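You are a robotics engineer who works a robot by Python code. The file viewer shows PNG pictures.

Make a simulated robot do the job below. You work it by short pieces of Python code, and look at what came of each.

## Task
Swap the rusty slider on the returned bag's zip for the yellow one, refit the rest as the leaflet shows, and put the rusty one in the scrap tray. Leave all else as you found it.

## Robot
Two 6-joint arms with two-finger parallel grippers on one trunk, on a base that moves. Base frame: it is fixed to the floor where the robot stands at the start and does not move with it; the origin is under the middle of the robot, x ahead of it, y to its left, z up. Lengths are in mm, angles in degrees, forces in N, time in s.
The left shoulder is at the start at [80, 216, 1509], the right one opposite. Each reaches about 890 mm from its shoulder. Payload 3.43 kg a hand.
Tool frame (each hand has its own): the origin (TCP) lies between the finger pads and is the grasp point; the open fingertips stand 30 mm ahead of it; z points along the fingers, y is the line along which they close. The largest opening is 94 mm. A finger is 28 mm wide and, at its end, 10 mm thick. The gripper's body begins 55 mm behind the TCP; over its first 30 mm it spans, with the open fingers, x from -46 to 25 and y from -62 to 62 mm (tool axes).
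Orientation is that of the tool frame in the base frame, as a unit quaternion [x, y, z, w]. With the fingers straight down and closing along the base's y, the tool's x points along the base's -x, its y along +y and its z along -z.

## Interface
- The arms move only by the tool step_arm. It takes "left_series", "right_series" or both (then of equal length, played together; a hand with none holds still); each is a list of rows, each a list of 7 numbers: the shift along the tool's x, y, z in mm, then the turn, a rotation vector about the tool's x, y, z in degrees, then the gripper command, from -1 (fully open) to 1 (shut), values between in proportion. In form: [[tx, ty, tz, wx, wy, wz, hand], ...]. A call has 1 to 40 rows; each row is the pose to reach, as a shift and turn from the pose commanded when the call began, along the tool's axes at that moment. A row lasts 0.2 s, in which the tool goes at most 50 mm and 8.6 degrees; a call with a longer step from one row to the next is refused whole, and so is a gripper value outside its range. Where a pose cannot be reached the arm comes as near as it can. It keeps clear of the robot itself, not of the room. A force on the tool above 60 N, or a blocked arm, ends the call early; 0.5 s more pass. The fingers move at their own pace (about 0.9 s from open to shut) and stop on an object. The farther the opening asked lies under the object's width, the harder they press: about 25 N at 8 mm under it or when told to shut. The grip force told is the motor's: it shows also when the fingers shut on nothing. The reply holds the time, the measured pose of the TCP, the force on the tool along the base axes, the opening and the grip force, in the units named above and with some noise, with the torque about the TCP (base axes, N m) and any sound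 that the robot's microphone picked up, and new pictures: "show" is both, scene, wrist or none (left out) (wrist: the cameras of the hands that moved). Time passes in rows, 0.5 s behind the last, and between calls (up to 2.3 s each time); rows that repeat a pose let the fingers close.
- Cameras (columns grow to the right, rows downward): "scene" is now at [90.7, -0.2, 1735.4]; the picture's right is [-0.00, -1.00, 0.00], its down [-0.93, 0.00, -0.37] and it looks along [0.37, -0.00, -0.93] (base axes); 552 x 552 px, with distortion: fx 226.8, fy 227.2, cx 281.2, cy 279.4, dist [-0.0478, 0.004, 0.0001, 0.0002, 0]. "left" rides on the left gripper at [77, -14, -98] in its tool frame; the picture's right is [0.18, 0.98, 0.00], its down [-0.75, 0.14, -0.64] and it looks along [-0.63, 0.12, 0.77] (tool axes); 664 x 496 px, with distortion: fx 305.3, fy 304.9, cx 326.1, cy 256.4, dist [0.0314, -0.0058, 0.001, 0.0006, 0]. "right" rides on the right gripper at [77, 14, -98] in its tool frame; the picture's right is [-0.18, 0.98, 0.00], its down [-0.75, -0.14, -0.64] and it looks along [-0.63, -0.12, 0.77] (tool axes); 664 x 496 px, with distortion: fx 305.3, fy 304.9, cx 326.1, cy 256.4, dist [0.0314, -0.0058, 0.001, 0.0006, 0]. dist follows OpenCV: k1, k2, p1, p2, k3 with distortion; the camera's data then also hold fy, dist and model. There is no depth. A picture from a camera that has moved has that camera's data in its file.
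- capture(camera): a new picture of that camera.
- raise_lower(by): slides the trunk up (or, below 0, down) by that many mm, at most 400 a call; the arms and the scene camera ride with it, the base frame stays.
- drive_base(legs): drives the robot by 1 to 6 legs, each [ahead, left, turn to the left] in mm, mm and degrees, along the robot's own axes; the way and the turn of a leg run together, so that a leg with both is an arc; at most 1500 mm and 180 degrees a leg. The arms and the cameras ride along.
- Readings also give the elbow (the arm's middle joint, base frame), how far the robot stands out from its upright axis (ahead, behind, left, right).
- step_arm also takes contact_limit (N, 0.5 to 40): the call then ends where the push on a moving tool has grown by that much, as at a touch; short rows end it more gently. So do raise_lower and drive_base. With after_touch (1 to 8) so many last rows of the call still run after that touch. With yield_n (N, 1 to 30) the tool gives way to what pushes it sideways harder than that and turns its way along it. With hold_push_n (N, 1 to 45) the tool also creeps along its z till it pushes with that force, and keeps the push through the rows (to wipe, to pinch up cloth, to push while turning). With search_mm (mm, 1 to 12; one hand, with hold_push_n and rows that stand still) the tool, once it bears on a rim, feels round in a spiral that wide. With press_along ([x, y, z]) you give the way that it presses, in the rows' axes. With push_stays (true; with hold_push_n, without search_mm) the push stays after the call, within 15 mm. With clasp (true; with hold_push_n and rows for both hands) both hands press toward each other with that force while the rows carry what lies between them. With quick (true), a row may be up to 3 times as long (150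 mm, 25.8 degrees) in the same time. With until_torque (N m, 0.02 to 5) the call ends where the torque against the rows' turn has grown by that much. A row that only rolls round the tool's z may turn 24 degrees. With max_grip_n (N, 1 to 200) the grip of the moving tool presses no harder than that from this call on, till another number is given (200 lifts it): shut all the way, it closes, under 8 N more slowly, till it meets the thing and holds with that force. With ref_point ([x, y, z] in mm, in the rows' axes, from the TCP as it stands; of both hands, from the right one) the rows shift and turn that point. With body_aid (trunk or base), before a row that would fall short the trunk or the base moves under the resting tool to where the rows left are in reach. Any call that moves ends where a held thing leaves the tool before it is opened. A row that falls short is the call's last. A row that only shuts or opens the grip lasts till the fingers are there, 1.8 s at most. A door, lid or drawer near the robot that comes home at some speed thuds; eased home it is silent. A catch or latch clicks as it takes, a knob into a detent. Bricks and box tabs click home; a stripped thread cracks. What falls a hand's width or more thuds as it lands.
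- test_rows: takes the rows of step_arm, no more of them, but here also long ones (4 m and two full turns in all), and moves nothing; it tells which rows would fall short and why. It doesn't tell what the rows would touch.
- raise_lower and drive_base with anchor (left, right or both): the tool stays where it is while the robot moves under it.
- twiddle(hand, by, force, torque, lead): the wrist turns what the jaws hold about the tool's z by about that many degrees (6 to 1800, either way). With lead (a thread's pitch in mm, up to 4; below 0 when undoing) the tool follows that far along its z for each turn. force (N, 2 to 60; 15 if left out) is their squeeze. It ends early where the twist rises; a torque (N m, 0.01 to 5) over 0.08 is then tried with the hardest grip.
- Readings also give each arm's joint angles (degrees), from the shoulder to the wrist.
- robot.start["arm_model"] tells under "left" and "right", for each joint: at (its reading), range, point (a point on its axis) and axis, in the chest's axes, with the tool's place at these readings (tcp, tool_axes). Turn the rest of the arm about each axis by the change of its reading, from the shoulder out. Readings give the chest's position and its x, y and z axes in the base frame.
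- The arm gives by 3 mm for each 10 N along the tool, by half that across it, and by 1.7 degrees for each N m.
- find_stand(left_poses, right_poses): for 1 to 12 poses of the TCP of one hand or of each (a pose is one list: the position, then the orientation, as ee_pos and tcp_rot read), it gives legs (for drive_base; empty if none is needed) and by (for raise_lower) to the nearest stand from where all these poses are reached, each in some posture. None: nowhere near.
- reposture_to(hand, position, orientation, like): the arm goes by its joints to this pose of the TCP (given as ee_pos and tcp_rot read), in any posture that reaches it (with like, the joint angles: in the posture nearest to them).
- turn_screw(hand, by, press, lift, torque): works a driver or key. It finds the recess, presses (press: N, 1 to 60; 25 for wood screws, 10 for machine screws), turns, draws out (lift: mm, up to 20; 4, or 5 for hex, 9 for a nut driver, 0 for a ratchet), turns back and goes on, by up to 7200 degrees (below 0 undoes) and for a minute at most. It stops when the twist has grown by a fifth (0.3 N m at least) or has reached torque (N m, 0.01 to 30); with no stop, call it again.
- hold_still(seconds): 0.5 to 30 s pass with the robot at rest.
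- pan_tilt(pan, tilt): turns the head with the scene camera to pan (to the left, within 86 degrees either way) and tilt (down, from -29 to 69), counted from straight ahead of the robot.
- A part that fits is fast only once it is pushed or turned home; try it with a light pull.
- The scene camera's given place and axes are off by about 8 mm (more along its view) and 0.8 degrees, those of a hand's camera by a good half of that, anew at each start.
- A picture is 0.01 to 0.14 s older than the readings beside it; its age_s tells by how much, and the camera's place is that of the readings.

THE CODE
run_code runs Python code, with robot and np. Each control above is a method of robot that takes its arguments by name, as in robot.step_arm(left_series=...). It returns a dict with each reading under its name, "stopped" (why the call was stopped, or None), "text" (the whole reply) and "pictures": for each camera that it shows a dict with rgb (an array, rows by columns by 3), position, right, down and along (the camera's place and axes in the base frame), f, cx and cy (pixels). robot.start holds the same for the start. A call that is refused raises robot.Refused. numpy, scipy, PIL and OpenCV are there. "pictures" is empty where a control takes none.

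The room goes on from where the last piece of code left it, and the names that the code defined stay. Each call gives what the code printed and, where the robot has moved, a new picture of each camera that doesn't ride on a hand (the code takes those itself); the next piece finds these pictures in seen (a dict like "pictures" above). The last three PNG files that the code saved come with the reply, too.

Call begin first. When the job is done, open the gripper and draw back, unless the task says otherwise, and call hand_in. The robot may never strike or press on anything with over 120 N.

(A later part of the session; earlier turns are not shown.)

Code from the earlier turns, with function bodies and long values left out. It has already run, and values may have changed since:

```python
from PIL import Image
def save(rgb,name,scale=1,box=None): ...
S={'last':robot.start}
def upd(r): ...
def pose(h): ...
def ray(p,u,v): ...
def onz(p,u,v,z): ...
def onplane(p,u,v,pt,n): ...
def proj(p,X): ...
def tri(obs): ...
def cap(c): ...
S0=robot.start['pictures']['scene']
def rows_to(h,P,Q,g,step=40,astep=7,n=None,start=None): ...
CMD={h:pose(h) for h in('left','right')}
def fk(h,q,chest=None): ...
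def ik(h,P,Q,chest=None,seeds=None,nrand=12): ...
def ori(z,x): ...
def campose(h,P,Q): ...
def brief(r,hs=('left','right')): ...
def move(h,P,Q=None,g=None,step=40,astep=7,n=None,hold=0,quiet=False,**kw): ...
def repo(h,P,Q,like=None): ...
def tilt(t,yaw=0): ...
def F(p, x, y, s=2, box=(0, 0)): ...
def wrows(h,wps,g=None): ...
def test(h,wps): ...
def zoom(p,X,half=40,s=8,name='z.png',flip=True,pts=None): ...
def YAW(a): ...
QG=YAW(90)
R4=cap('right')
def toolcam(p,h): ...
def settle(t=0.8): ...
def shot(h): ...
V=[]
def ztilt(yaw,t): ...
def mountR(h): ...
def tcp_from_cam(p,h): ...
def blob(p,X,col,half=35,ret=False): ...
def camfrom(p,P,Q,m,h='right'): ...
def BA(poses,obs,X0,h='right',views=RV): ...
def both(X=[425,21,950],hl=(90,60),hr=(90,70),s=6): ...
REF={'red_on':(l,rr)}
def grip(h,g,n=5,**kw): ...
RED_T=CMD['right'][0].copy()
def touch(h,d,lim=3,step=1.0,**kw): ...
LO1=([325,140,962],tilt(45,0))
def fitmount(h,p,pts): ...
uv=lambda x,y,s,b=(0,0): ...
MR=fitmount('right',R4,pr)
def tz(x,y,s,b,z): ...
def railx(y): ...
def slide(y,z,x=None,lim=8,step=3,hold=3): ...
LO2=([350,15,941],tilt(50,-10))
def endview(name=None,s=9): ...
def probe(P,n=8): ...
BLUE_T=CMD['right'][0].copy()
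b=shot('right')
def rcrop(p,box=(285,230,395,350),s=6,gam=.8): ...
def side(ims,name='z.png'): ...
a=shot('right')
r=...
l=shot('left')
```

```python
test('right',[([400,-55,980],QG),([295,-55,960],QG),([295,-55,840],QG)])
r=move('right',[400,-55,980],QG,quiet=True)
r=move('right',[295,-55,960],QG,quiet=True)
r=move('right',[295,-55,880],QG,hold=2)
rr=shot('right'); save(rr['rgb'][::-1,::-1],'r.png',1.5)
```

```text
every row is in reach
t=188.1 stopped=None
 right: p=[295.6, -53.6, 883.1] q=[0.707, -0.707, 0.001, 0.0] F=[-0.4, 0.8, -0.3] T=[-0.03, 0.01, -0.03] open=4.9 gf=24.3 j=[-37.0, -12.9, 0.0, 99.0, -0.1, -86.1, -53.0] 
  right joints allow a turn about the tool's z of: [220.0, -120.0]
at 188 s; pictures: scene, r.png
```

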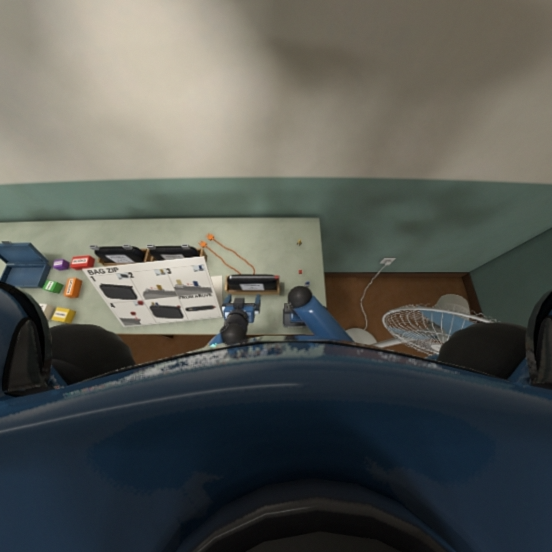

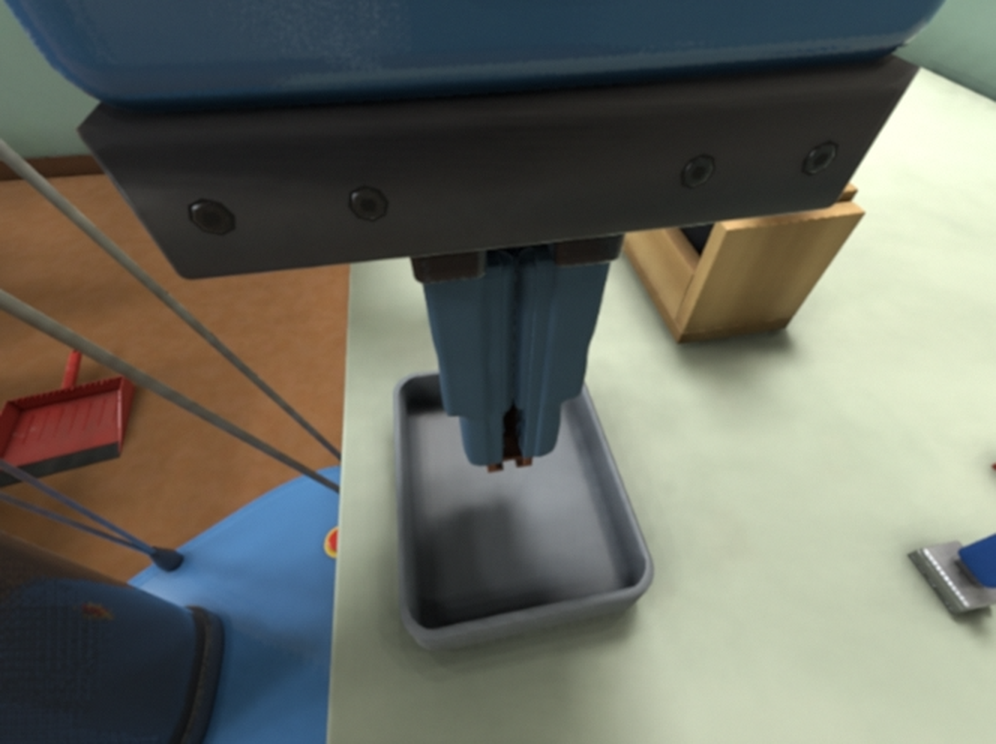

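```python
r=move('right',[293,-55,862],QG,quiet=True,contact_limit=3)
r=touch('right',[0,0,-22],3)
r=grip('right',0.6,4)
r=move('right',[293,-55,900],QG,step=12,hold=2,quiet=True)
rr=shot('right'); save(rr['rgb'][::-1,::-1],'r.png',1.5)
r=move('right',[330,-70,980],QG,quiet=True)
r=move('right',[540,-90,960],QG,quiet=True)
# yellow geometry from earlier views
Y=np.array([651.5,-84.5,800])
ims=[zoom(p,Y+[0,0,15],30,10,None)[0] for p in (REF['red_table_grip'],V[0],V[3])]; side(ims)
```

```text
t=193.5 stopped=stopped in row 18 (right hand): the force on the tool changed by as much as was asked; the commanded pose now lies on the row's line, as far along as the tool got
 right: p=[293.0, -53.9, 847.2] q=[0.707, -0.707, 0.001, 0.0] F=[-0.4, -0.3, 0.5] T=[0.01, 0.02, -0.02] open=4.9 gf=25.0 j=[-37.2, -12.0, 0.0, 91.4, -0.1, -79.6, -52.8] 
  right joints allow a turn about the tool's z of: [220.0, -120.0] | stopped in row 18 (right hand): the force on the tool changed by as much as was asked; the commanded pose now lies on the row's line, as far along as the tool got
CMD [293.  -55.  845.5]
t=194.8 stopped=None
 right: p=[293.1, -53.9, 847.0] q=[0.707, -0.707, 0.001, 0.0] F=[-0.1, 1.0, -0.3] T=[0.02, -0.01, 0.0] open=18.8 gf=0.0 j=[-37.2, -12.0, 0.0, 91.4, -0.1, -79.5, -52.8] 
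  right joints allow a turn about the tool's z of: [220.0, -120.0]
at 199 s; pictures: scene, r.png, z.png
```

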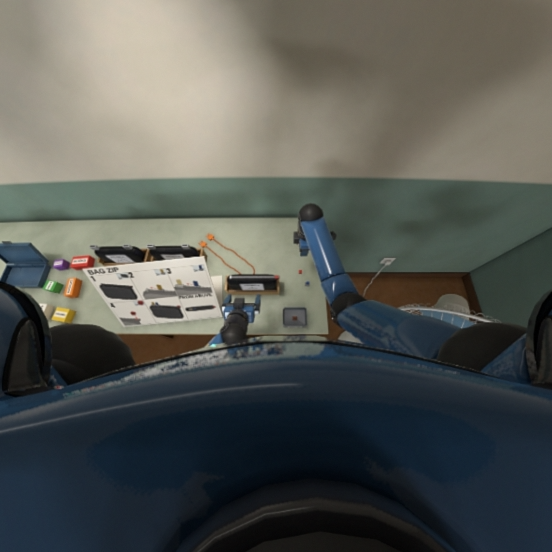

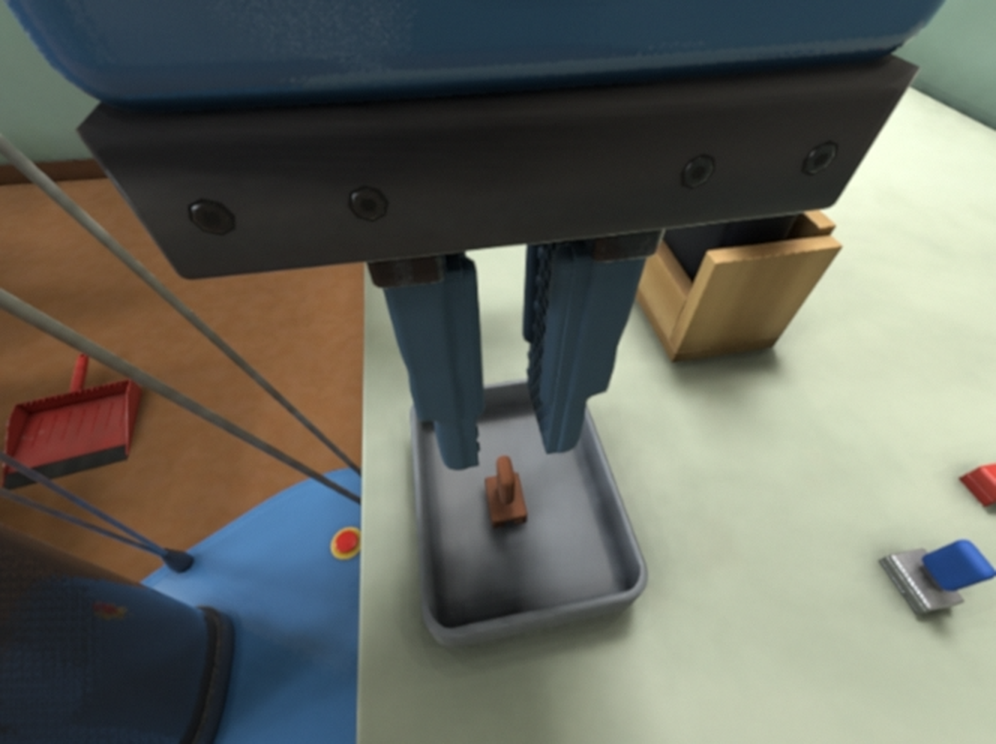

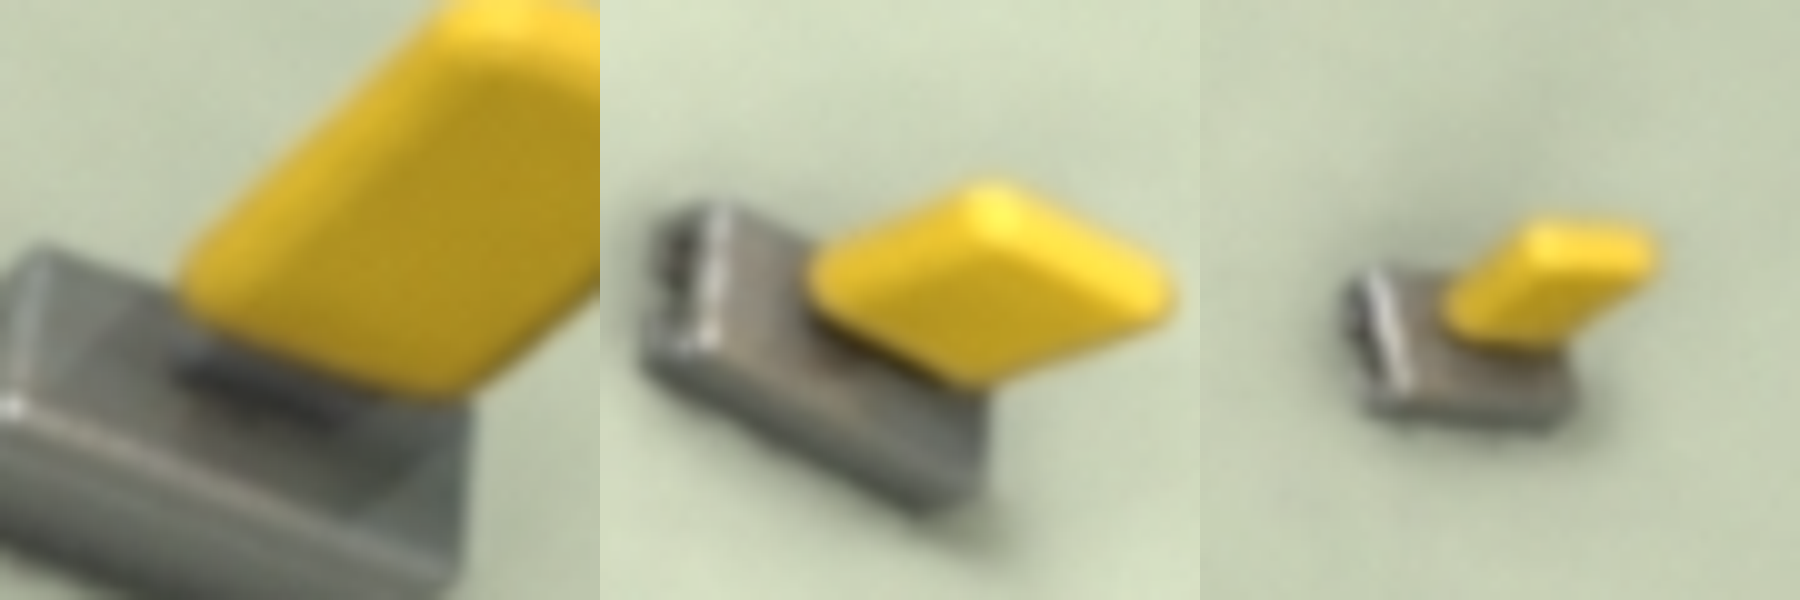

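```python
c=camfrom(REF['red_table_grip'],RED_T,QG,MR)
b=zoom(REF['red_table_grip'],Y+[0,0,15],30,10,None)[1]
p1=onz(*F(c,42,245,10,b),808);p2=onz(*F(c,8,408,10,b),808);p3=onz(*F(c,462,580,10,b),808)
print(p1,p2,p3,(p1+p3)/2,np.degrees(np.arctan2(*(p3-p2)[[1,0]])),np.linalg.norm(p3-p2),np.linalg.norm(p1-p2))
for dz in (-100,-140,-180):
    ch=(np.array([0,0,1508+dz]),np.eye(3))
    print(dz,[ik('right',np.array([652,-85,z]),YAW(-25),ch,nrand=0) for z in (840,900,960)])
```

```text
[647.54 -77.49 808.  ] [637.86 -87.1  808.  ] [ 650.65 -100.48  808.  ] [649.09 -88.99 808.  ] -46.30104571929466 18.508603107954688 13.635907391447356
-100 [[], [array([-12.85,  42.84,   0.  ,  42.49,   0.  , -85.35,  37.85])], [array([-12.85,  41.39,   0.  ,  56.  ,   0.  , -97.4 ,  37.85])]]
-140 [[array([-12.85,  44.53,   0.  ,  35.59,   0.  , -80.14,  37.85])], [array([-12.85,  41.47,   0.  ,  52.25,   0.  , -93.74,  37.85])], [array([ -12.85,   42.  ,    0.  ,   62.06,    0.  , -104.08,   37.85])]]
-180 [[array([-12.85,  41.92,   0.  ,  47.84,   0.  , -89.77,  37.85])], [array([ -12.85,   41.58,    0.  ,   59.24,    0.  , -100.83,   37.85])], [array([ -12.85,   43.45,    0.  ,   66.64,    0.  , -110.11,   37.85])]]
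at 199 s; pictures: none, as the robot has not moved
```

```python
WL=[([380,100,1040],tilt(42,-15)),([480,110,1100],tilt(42,-15)),([520,120,1190],tilt(45,-10))]
test('left',WL)
for P,Q in WL: r=move('left',P,Q,quiet=True); print(r['stopped'],r['left_ee_pos'],r['left_elbow'])
r=move('right',[540,-90,1060],QG)
```

```text
every row is in reach
None [375.8, 95.7, 1041.4] [-38.5, 279.7, 1168.1]
None [478.8, 109.8, 1100.3] [55.5, 221.4, 1145.6]
None [519.8, 120.0, 1191.6] [127.0, 202.4, 1147.0]
t=203.4 stopped=None
 right: p=[538.8, -89.9, 1060.2] q=[0.707, -0.707, 0.001, 0.0] F=[-0.1, -1.2, -0.5] T=[-0.01, -0.01, 0.02] open=18.8 gf=0.0 j=[-15.3, 21.3, 0.0, 90.1, -0.1, -111.4, -74.7] 
  right joints allow a turn about the tool's z of: [240.0, -90.0]
at 203 s; pictures: scene
```

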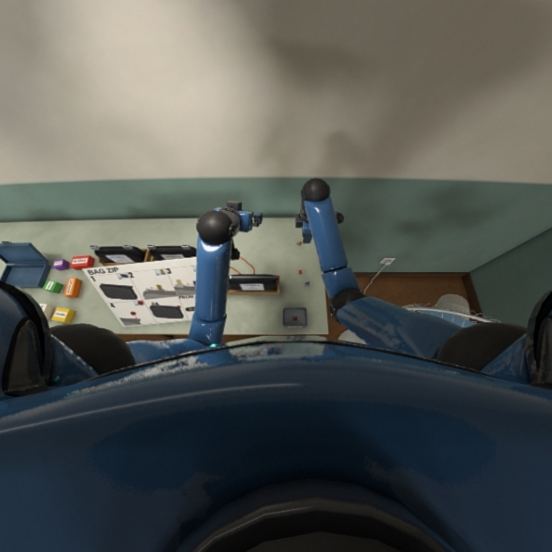

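```python
def trunk(by):
    z0=S['last']['chest position'][2]
    r=upd(robot.raise_lower(by=by,contact_limit=8)); brief(r); print(r['chest position'],r['trunk travel left (down, up)'])
    d=by if not r['stopped'] else r['chest position'][2]-z0
    for h in CMD: CMD[h]=(CMD[h][0]+[0,0,d],CMD[h][1])
    return r
r=trunk(-150)
QY=YAW(134)
test('right',[([650,-87,905],QY),([650,-87,838],QY)])
r=move('right',[650,-87,905],QY,g=0.55,quiet=True)
r=move('right',[650,-87,878],QY,hold=3,contact_limit=4)
a=shot('right'); side([rcrop(a,(275,230,405,370)),rcrop(REF['blue_table_35'],(275,230,405,370))])
```

```text
t=213.3 stopped=None
 left: p=[518.5, 120.4, 1041.7] q=[0.082, 0.92, -0.03, 0.383] F=[0.2, -0.6, -0.2] T=[-0.01, 0.0, -0.03] open=93.9 gf=0.0 j=[-13.6, 1.3, 0.0, 131.3, -2.9, -87.6, 2.4]
 right: p=[538.3, -89.3, 910.4] q=[0.707, -0.707, 0.0, 0.001] F=[0.2, -0.3, -0.5] T=[0.0, 0.02, 0.0] open=18.8 gf=0.1 j=[-15.4, 21.2, 0.0, 89.7, -0.1, -111.0, -74.6] 
  
[0.3, -0.3, 1361.1] [-690.0, 150.0]
every row is in reach
t=216.9 stopped=None
 right: p=[650.0, -86.4, 878.9] q=[0.921, -0.389, -0.001, 0.001] F=[0.0, 0.2, -0.2] T=[0.03, -0.01, 0.0] open=21.3 gf=0.2 j=[-12.8, 41.0, 0.0, 50.5, 0.0, -91.6, -121.3] 
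  right joints allow a turn about the tool's z of: [290.0, -50.0]
at 217 s; pictures: scene, z.png
```

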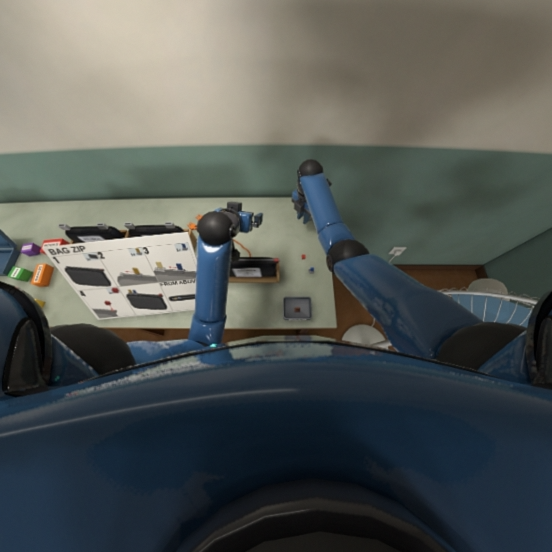

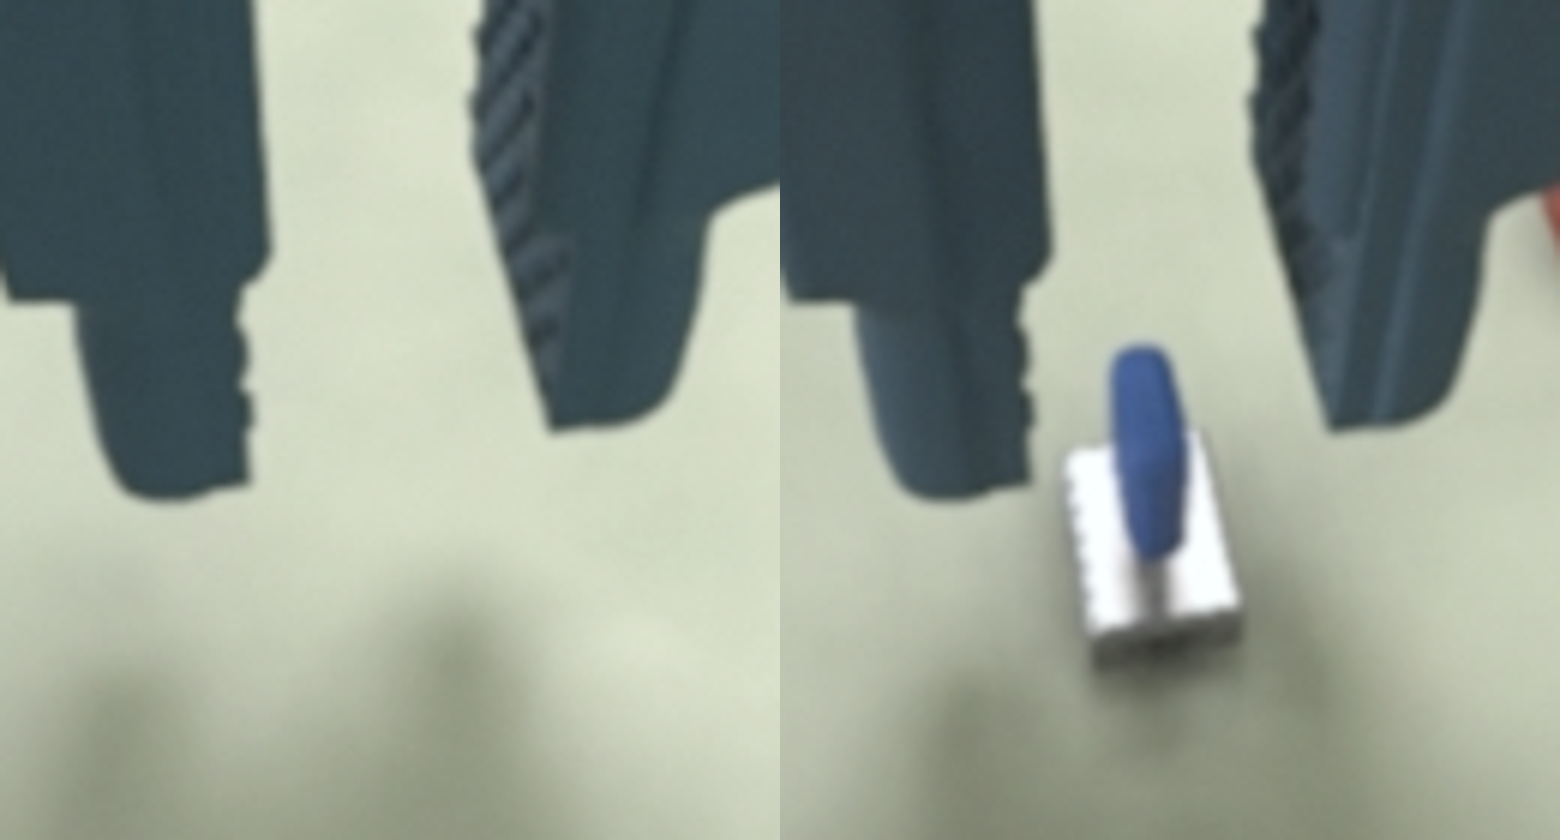

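```python
save(a['rgb'][::-1,::-1],'r.png',2)
save(seen['scene']['rgb'],'s.png',5,(200,150,400,340))
l=shot('left'); save(l['rgb'][::-1,::-1],'l.png',1.5)
print(proj(seen['scene'],[650,-87,815]), seen['scene']['position'])
```

```text
[[302.1  221.91]] [  90.7   -0.1 1588. ]
at 217 s; pictures: r.png, s.png, l.png
```

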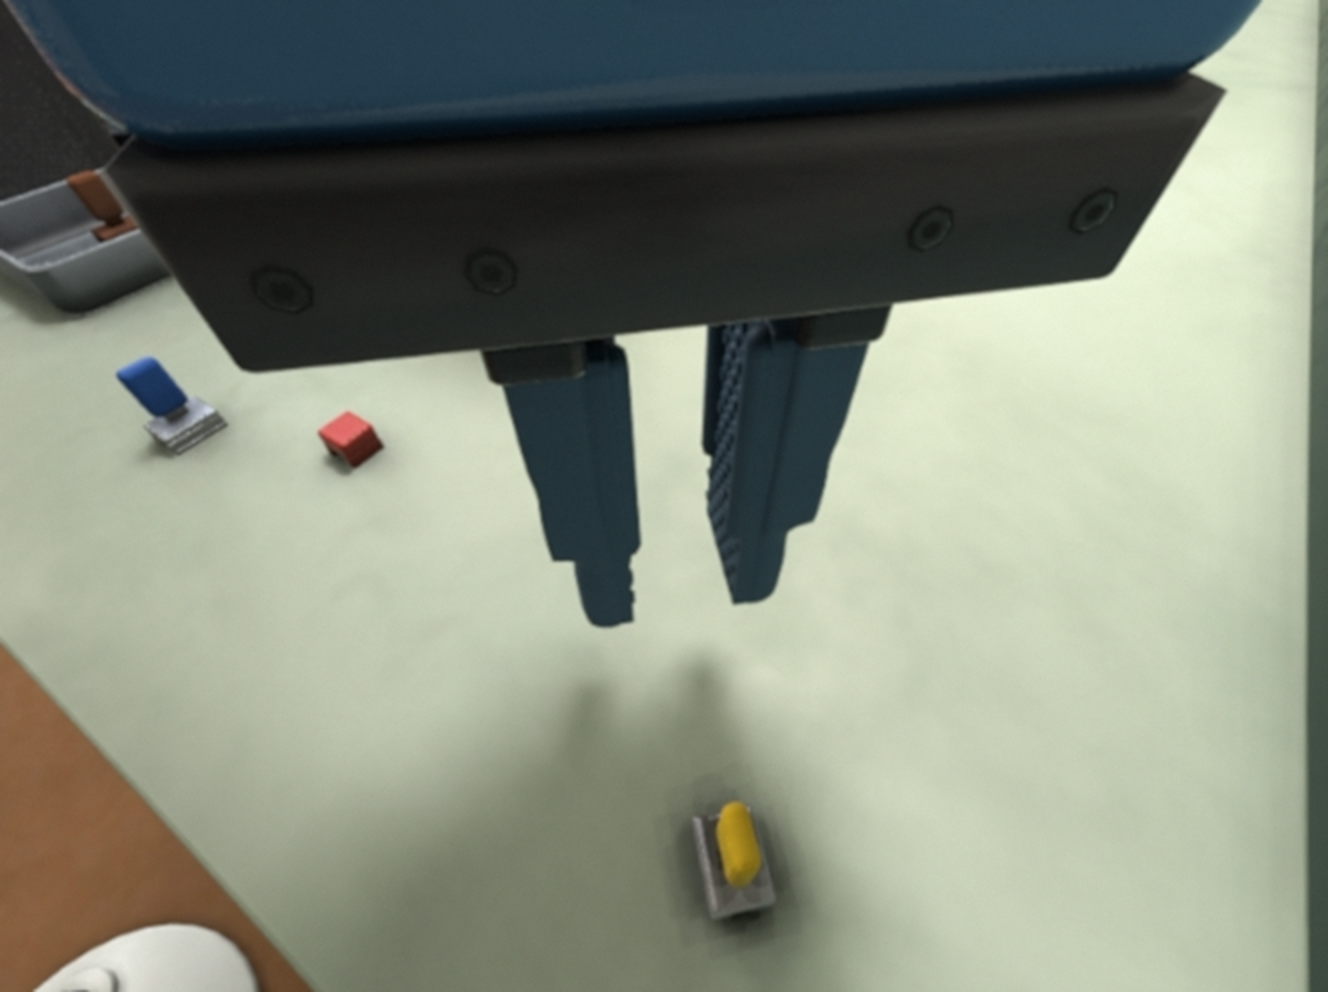

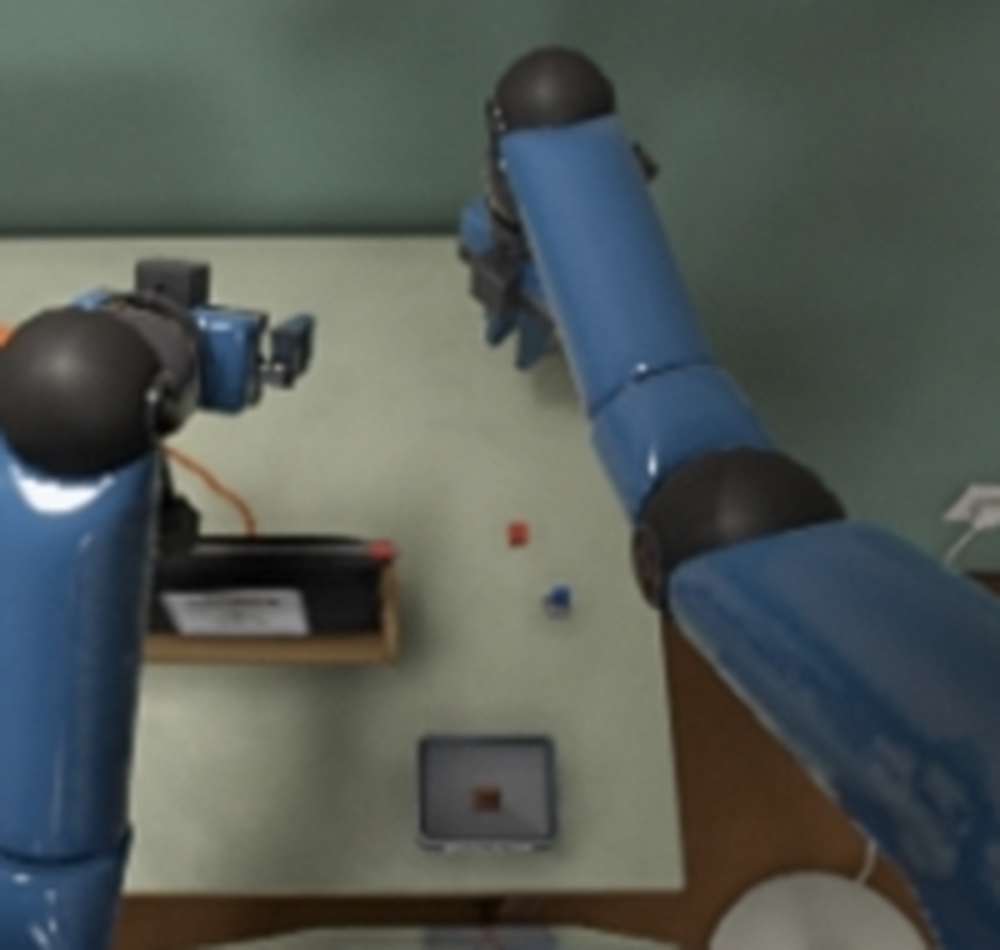

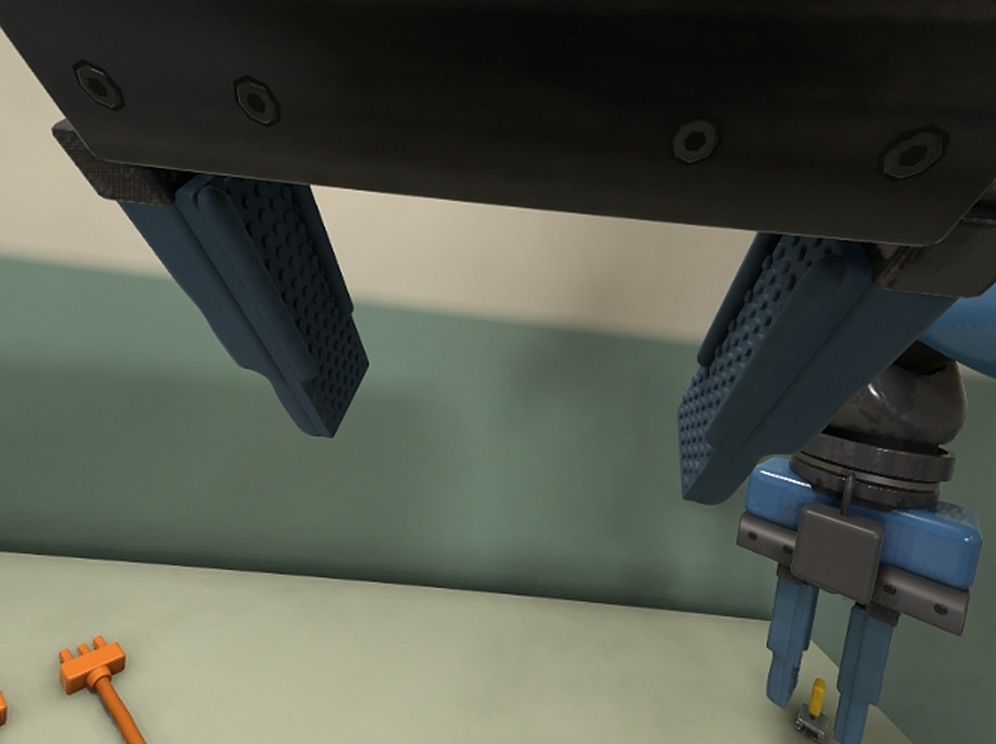

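```python
c=camfrom(a,*CMD['right'],MR)
print('red',onz(*F(c,350,438),807),'blue',onz(*F(c,186,420),808),'yel',onz(*F(c,735,860),808))
print(tri([F(a,738,843),F(l,817,697,1.5)]))
for n in ('red_table_grip','red_table_open','blue_table_grip','blue_table_35','blue26','blue-6','rust-6'):
    p=REF[n]; p=p[1] if isinstance(p,tuple) else p
    b=blob(p,[651,-85,822],'yel',80)
    print(n, b and onz(p,b[0],b[1],822))
for n in ('red_on','bare','blue26','blue-12'):
    p=REF[n][0]; b=blob(p,[651,-85,822],'yel',40); print(n, b and onz(p,b[0],b[1],822))
b=blob(l,[680,-120,822],'yel',60); print(b and onz(l,b[0],b[1],822))
settle(3); a2=shot('right'); print(blob(a,[688,-127,822],'yel',60),blob(a2,[688,-127,822],'yel',60))
```

```text
red [505.94 -86.83 807.  ] blue [ 449.08 -114.66  808.  ] yel [ 692.14 -124.94  808.  ]
(array([ 686.06, -127.16,  823.37]), array([5.68, 5.68]))
red_table_grip [653.6 -84.3 822. ]
red_table_open [653.64 -84.23 822.  ]
blue_table_grip None
blue_table_35 [654.42 -83.4  822.  ]
blue26 None
blue-6 None
rust-6 None
red_on [658.66 -91.56 822.  ]
bare [660.23 -92.47 822.  ]
blue26 [651.35 -90.77 822.  ]
blue-12 [650.62 -90.58 822.  ]
[ 682.32 -131.04  822.  ]
(294.8463501786626, 73.13118938233792, 653.0) (294.7338978701565, 73.10366948935078, 649.5)
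at 220 s; pictures: scene
```

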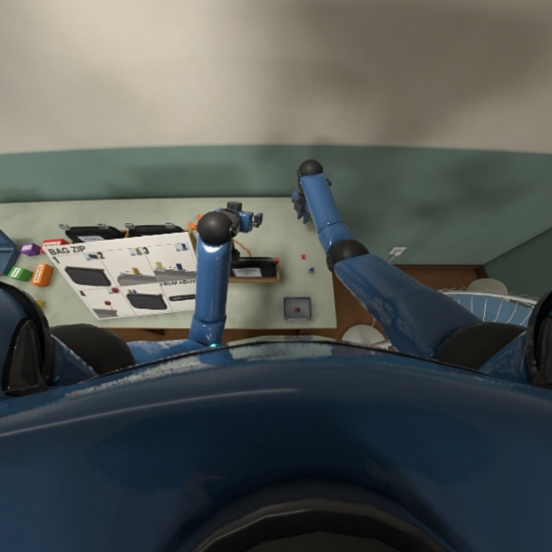

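```python
pts=[onz(*F(c,x,y),808) for x,y in [(693,816),(750,803),(775,903),(712,917)]]
print(np.array(pts),np.mean(pts,0), np.degrees(np.arctan2(*(pts[3]+pts[2]-pts[0]-pts[1])[[1,0]])))
test('right',[([690,-125,878],QY),([690,-125,838],QY)])
for dz in (-150,-190,-220):
    ch=(np.array([0,0,1508+dz]),np.eye(3))
    print(dz,[ik('right',np.array([692,-125,z]),QY,ch,nrand=0) for z in (840,900)])
test('left',[([530,120,1100],tilt(50,-10))])
```

```text
[[ 679.42 -122.77  808.  ]
 [ 689.38 -112.84  808.  ]
 [ 703.39 -127.    808.  ]
 [ 693.17 -136.76  808.  ]] [ 691.34 -124.84  808.  ] -45.390781017558744
right hand would fall short: row 2 (row 2: the arm is stretched; short by 18.0 mm and 0.0 degrees; the last pose is in reach with the trunk moved by -50.0 mm; with body_aid the robot looks for a place from which the rows are in reach)
-150 [[], [array([  -8.42,   50.59,    0.  ,   36.72,    0.  ,  -87.33, -125.59])]]
-190 [[array([  -8.42,   52.47,    0.  ,   29.33,    0.  ,  -81.81, -125.59])], [array([  -8.42,   49.42,    0.  ,   46.2 ,    0.  ,  -95.64, -125.59])]]
-220 [[array([  -8.42,   50.08,    0.  ,   39.54,    0.  ,  -89.63, -125.59])], [array([  -8.42,   49.64,    0.  ,   51.16,    0.  , -100.82, -125.59])]]
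every row is in reach
at 220 s; pictures: scene
```

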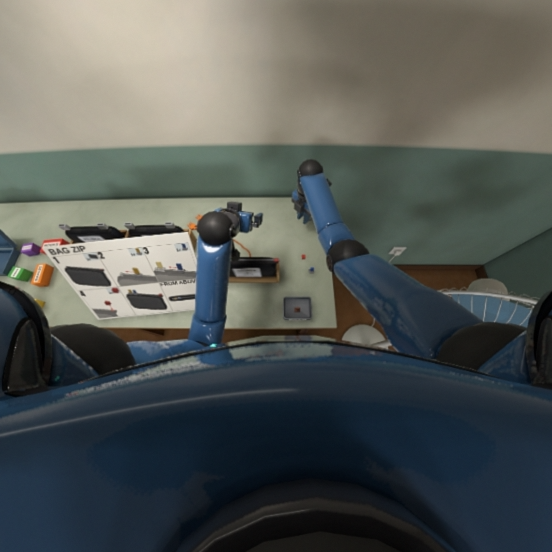

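```python
r=move('left',[530,120,1100],tilt(50,-10),quiet=True)
r=move('right',[640,-100,950],YAW(44),quiet=True)
QY=YAW(-45.5)
r=move('right',[650,-100,960],QY,quiet=True)
r=trunk(-60)
a=shot('right'); c=camfrom(a,*CMD['right'],MR); b=blob(a,[691,-125,822],'yel',80); print(b and onz(c,b[0],b[1],822))
test('right',[([691,-125,900],QY),([691,-125,838],QY)])
r=move('right',[691,-125,900],QY,quiet=True)
r=move('right',[691,-125,878],QY,hold=3,contact_limit=4)
a=shot('right'); side([rcrop(a,(275,230,405,370)),rcrop(REF['blue_table_35'],(275,230,405,370))])
```

```text
t=230.9 stopped=None
 left: p=[527.7, 121.1, 1042.6] q=[0.08, 0.902, -0.036, 0.422] F=[0.9, 0.2, 0.5] T=[0.02, 0.03, 0.0] open=93.9 gf=0.0 j=[-13.2, 6.5, 0.0, 136.0, -2.6, -92.5, 1.8]
 right: p=[648.8, -100.0, 901.0] q=[0.385, 0.923, 0.0, 0.001] F=[0.4, 0.2, -0.3] T=[0.03, -0.01, 0.01] open=21.3 gf=0.0 j=[-11.5, 40.9, 0.0, 65.6, -0.1, -106.4, 56.8] 
  
[0.1, 0.7, 1300.4] [-630.0, 210.0]
None
every row is in reach
t=233.4 stopped=None
 right: p=[689.4, -124.8, 876.7] q=[0.385, 0.923, 0.0, 0.001] F=[-0.1, -0.5, -0.3] T=[-0.01, 0.0, 0.0] open=21.3 gf=0.1 j=[-8.5, 48.3, 0.0, 47.4, -0.1, -95.6, 53.8] 
  right joints allow a turn about the tool's z of: [110.0, -220.0]
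at 233 s; pictures: scene, z.png
```

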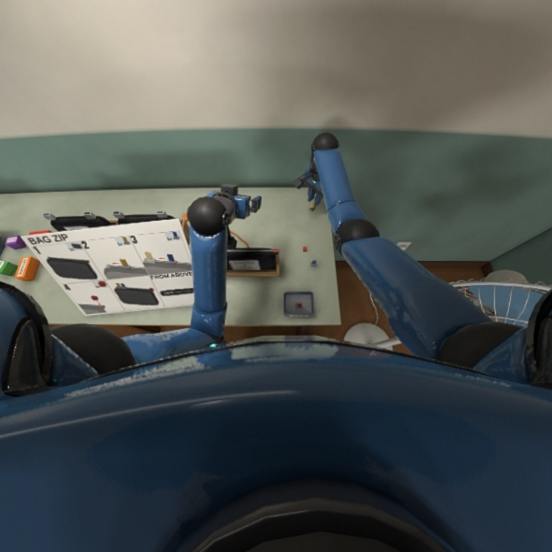

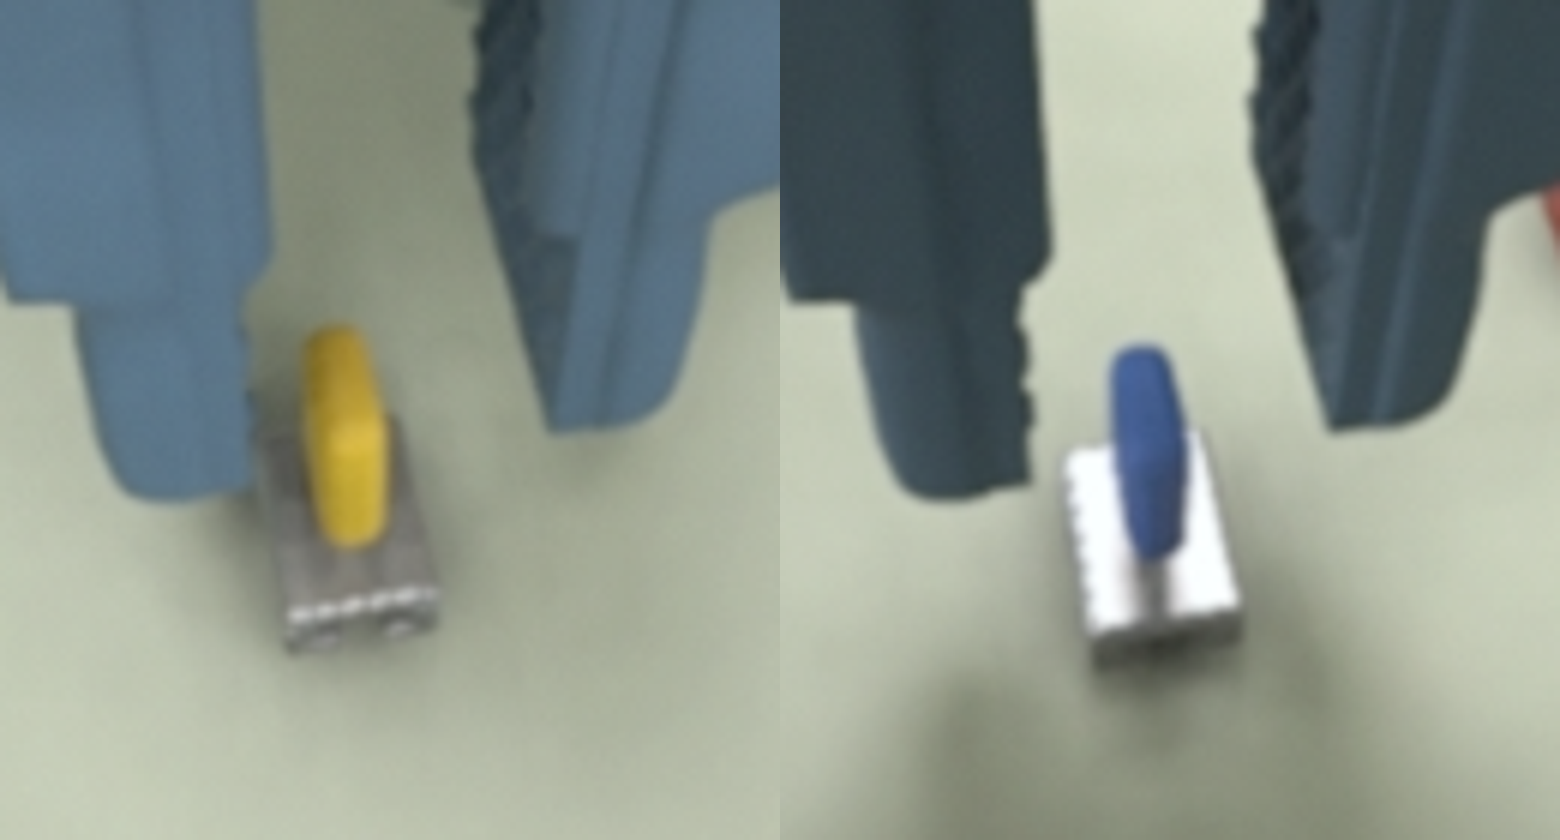

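```python
P=CMD['right'][0]+QY.apply([-0.8,2.2,0])
r=move('right',P,QY,quiet=True)
r=move('right',[P[0],P[1],844],QY,hold=3,contact_limit=3)
a=shot('right'); side([rcrop(a),rcrop(REF['blue_table_open'])])
```

```text
t=236.1 stopped=None
 right: p=[690.4, -121.9, 843.3] q=[0.385, 0.923, 0.0, 0.001] F=[0.0, 0.0, -0.2] T=[-0.02, -0.03, 0.0] open=21.3 gf=0.1 j=[-8.7, 49.9, 0.0, 38.4, -0.1, -88.2, 54.0] 
  right joints allow a turn about the tool's z of: [110.0, -220.0]
at 236 s; pictures: scene, z.png
```

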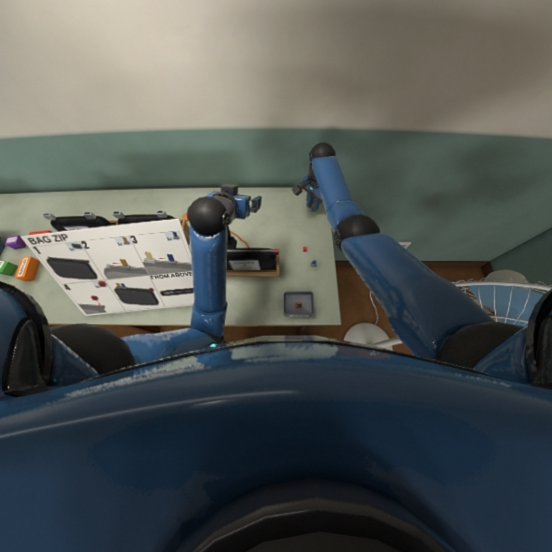

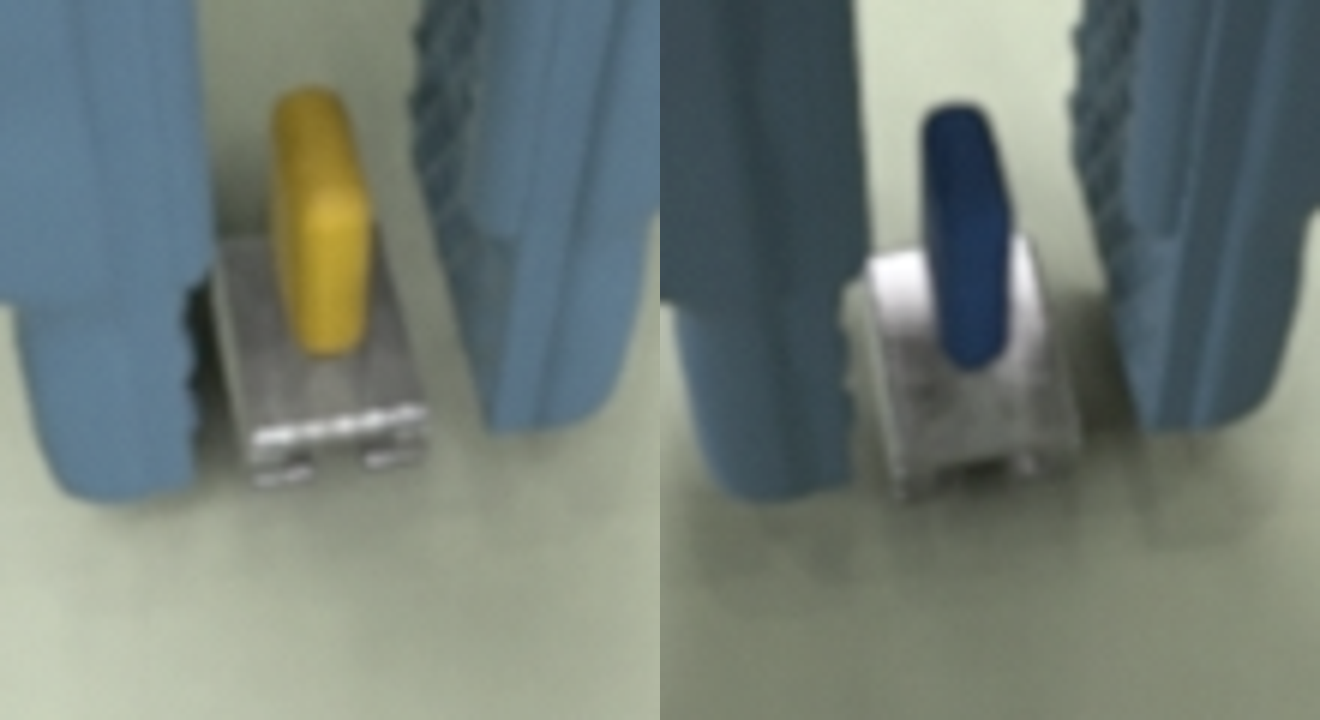

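```python
r=grip('right',1,6)
P=CMD['right'][0]
r=move('right',[P[0],P[1],890],QY,step=12,hold=2)
a=shot('right'); side([rcrop(a,(305,265,375,345),9,.6),rcrop(REF['blue-12'][1],(305,265,375,345),9,.6)])
r=move('right',[600,-110,880],YAW(20),quiet=True)
r=move('right',[560,-110,860],YAW(90),quiet=True)
print(r['right_opening'])
```

```text
t=238.1 stopped=None
 right: p=[690.6, -121.9, 842.9] q=[0.385, 0.923, 0.0, 0.001] F=[-0.5, 0.4, 0.0] T=[-0.04, 0.01, 0.01] open=4.8 gf=25.0 j=[-8.7, 50.0, 0.0, 38.1, -0.1, -88.1, 54.0] 
  right joints allow a turn about the tool's z of: [110.0, -220.0]
t=239.5 stopped=None
 right: p=[691.6, -124.1, 889.4] q=[0.385, 0.923, -0.001, 0.001] F=[0.1, 0.9, -0.7] T=[-0.02, -0.02, -0.01] open=4.8 gf=25.0 j=[-8.6, 49.2, 0.0, 48.1, -0.1, -97.2, 53.9] 
  right joints allow a turn about the tool's z of: [110.0, -220.0]
4.8
at 244 s; pictures: scene, z.png
```

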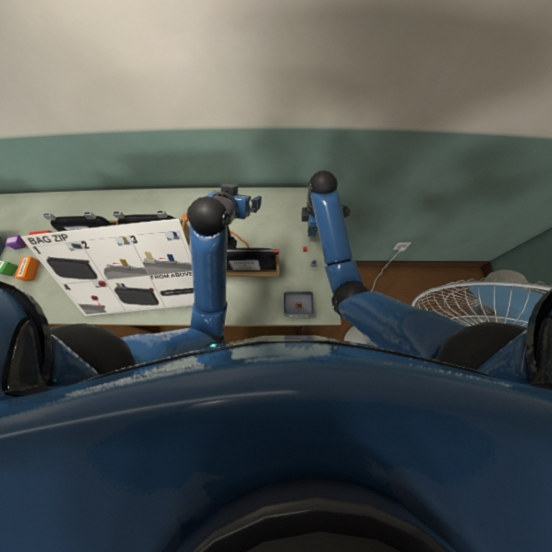

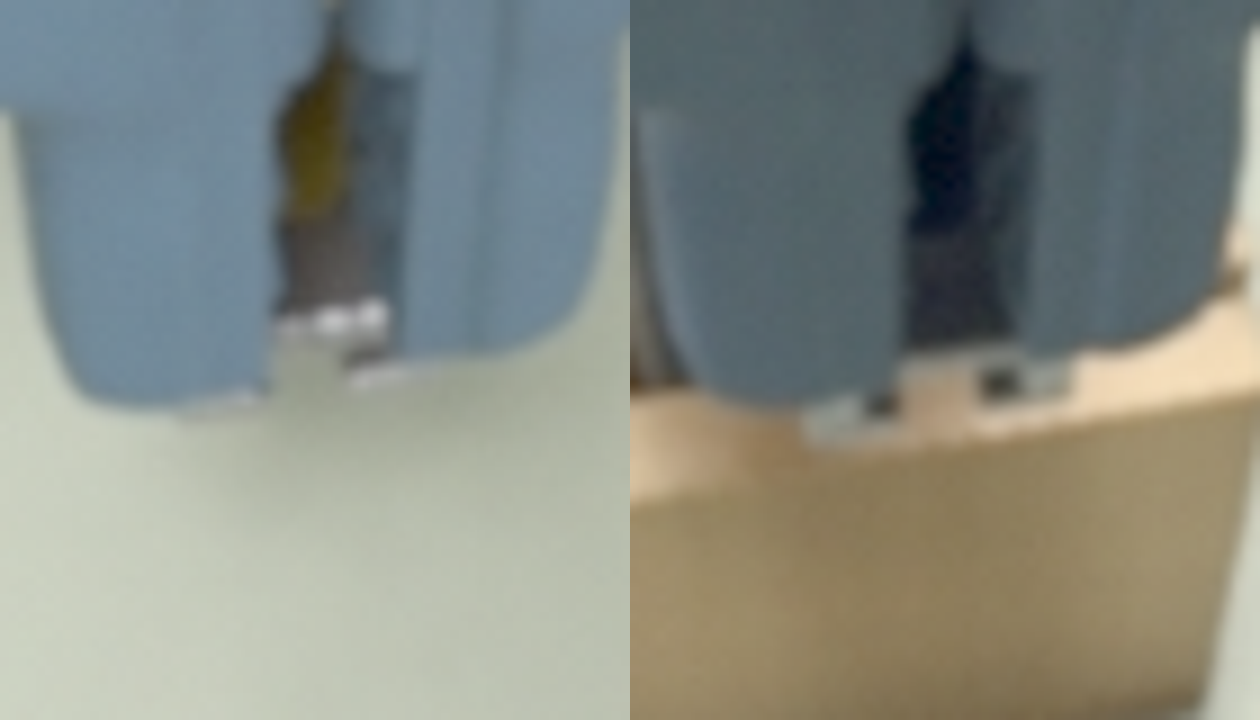

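```python
r=upd(robot.raise_lower(by=210)); brief(r); print(r['chest position'],r['trunk travel left (down, up)'])
for h in CMD: CMD[h]=(CMD[h][0]+[0,0,210],CMD[h][1])
WL=[([500,110,1150],tilt(45,-12)),([470,110,1090],tilt(42,-15)),([380,100,1040],tilt(42,-15)),([335,80,990],tilt(46,-15)),([330,80,958],tilt(46,-12)),LO2]
test('left',WL)
for P,Q in WL: r=move('left',P,Q,quiet=True); print(r['stopped'],r['left_ee_pos'])
r=move('right',[460,-70,1000],QG,quiet=True)
r=move('right',[426,-30,977.5],QG,quiet=True)
r=move('right',[426,-14,977.5],QG,step=3,hold=3,contact_limit=3); settle(.5)
im,l,rr=endview(); im.save('z.png')
```

```text
t=247.5 stopped=None
 left: p=[527.8, 119.5, 1252.0] q=[0.08, 0.902, -0.036, 0.422] F=[-0.7, 0.5, 0.8] T=[0.0, -0.02, -0.08] open=93.9 gf=0.0 j=[-13.2, 6.8, 0.0, 136.2, -2.6, -92.9, 1.8]
 right: p=[556.9, -109.6, 1070.0] q=[-0.706, 0.708, 0.001, 0.0] F=[-0.3, 0.0, -0.1] T=[0.01, -0.01, -0.01] open=4.8 gf=24.7 j=[-12.4, 23.8, 0.0, 88.0, 0.2, -111.9, -77.4] 
  
[0.9, 0.6, 1507.8] [-840.0, 0.0]
every row is in reach
None [496.8, 110.9, 1154.5]
None [468.1, 110.0, 1093.8]
None [379.2, 98.6, 1041.5]
None [334.9, 81.4, 994.7]
None [331.4, 79.8, 961.7]
None [347.9, 14.3, 942.8]
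t=258.1 stopped=None
 right: p=[424.2, -15.6, 978.4] q=[-0.706, 0.708, 0.001, 0.0] F=[0.5, 0.6, -0.1] T=[-0.02, 0.01, 0.02] open=4.8 gf=24.8 j=[-30.1, 6.9, 0.0, 95.3, 0.2, -102.1, -59.7] 
  right joints allow a turn about the tool's z of: [230.0, -110.0]
at 259 s; pictures: scene, z.png
```

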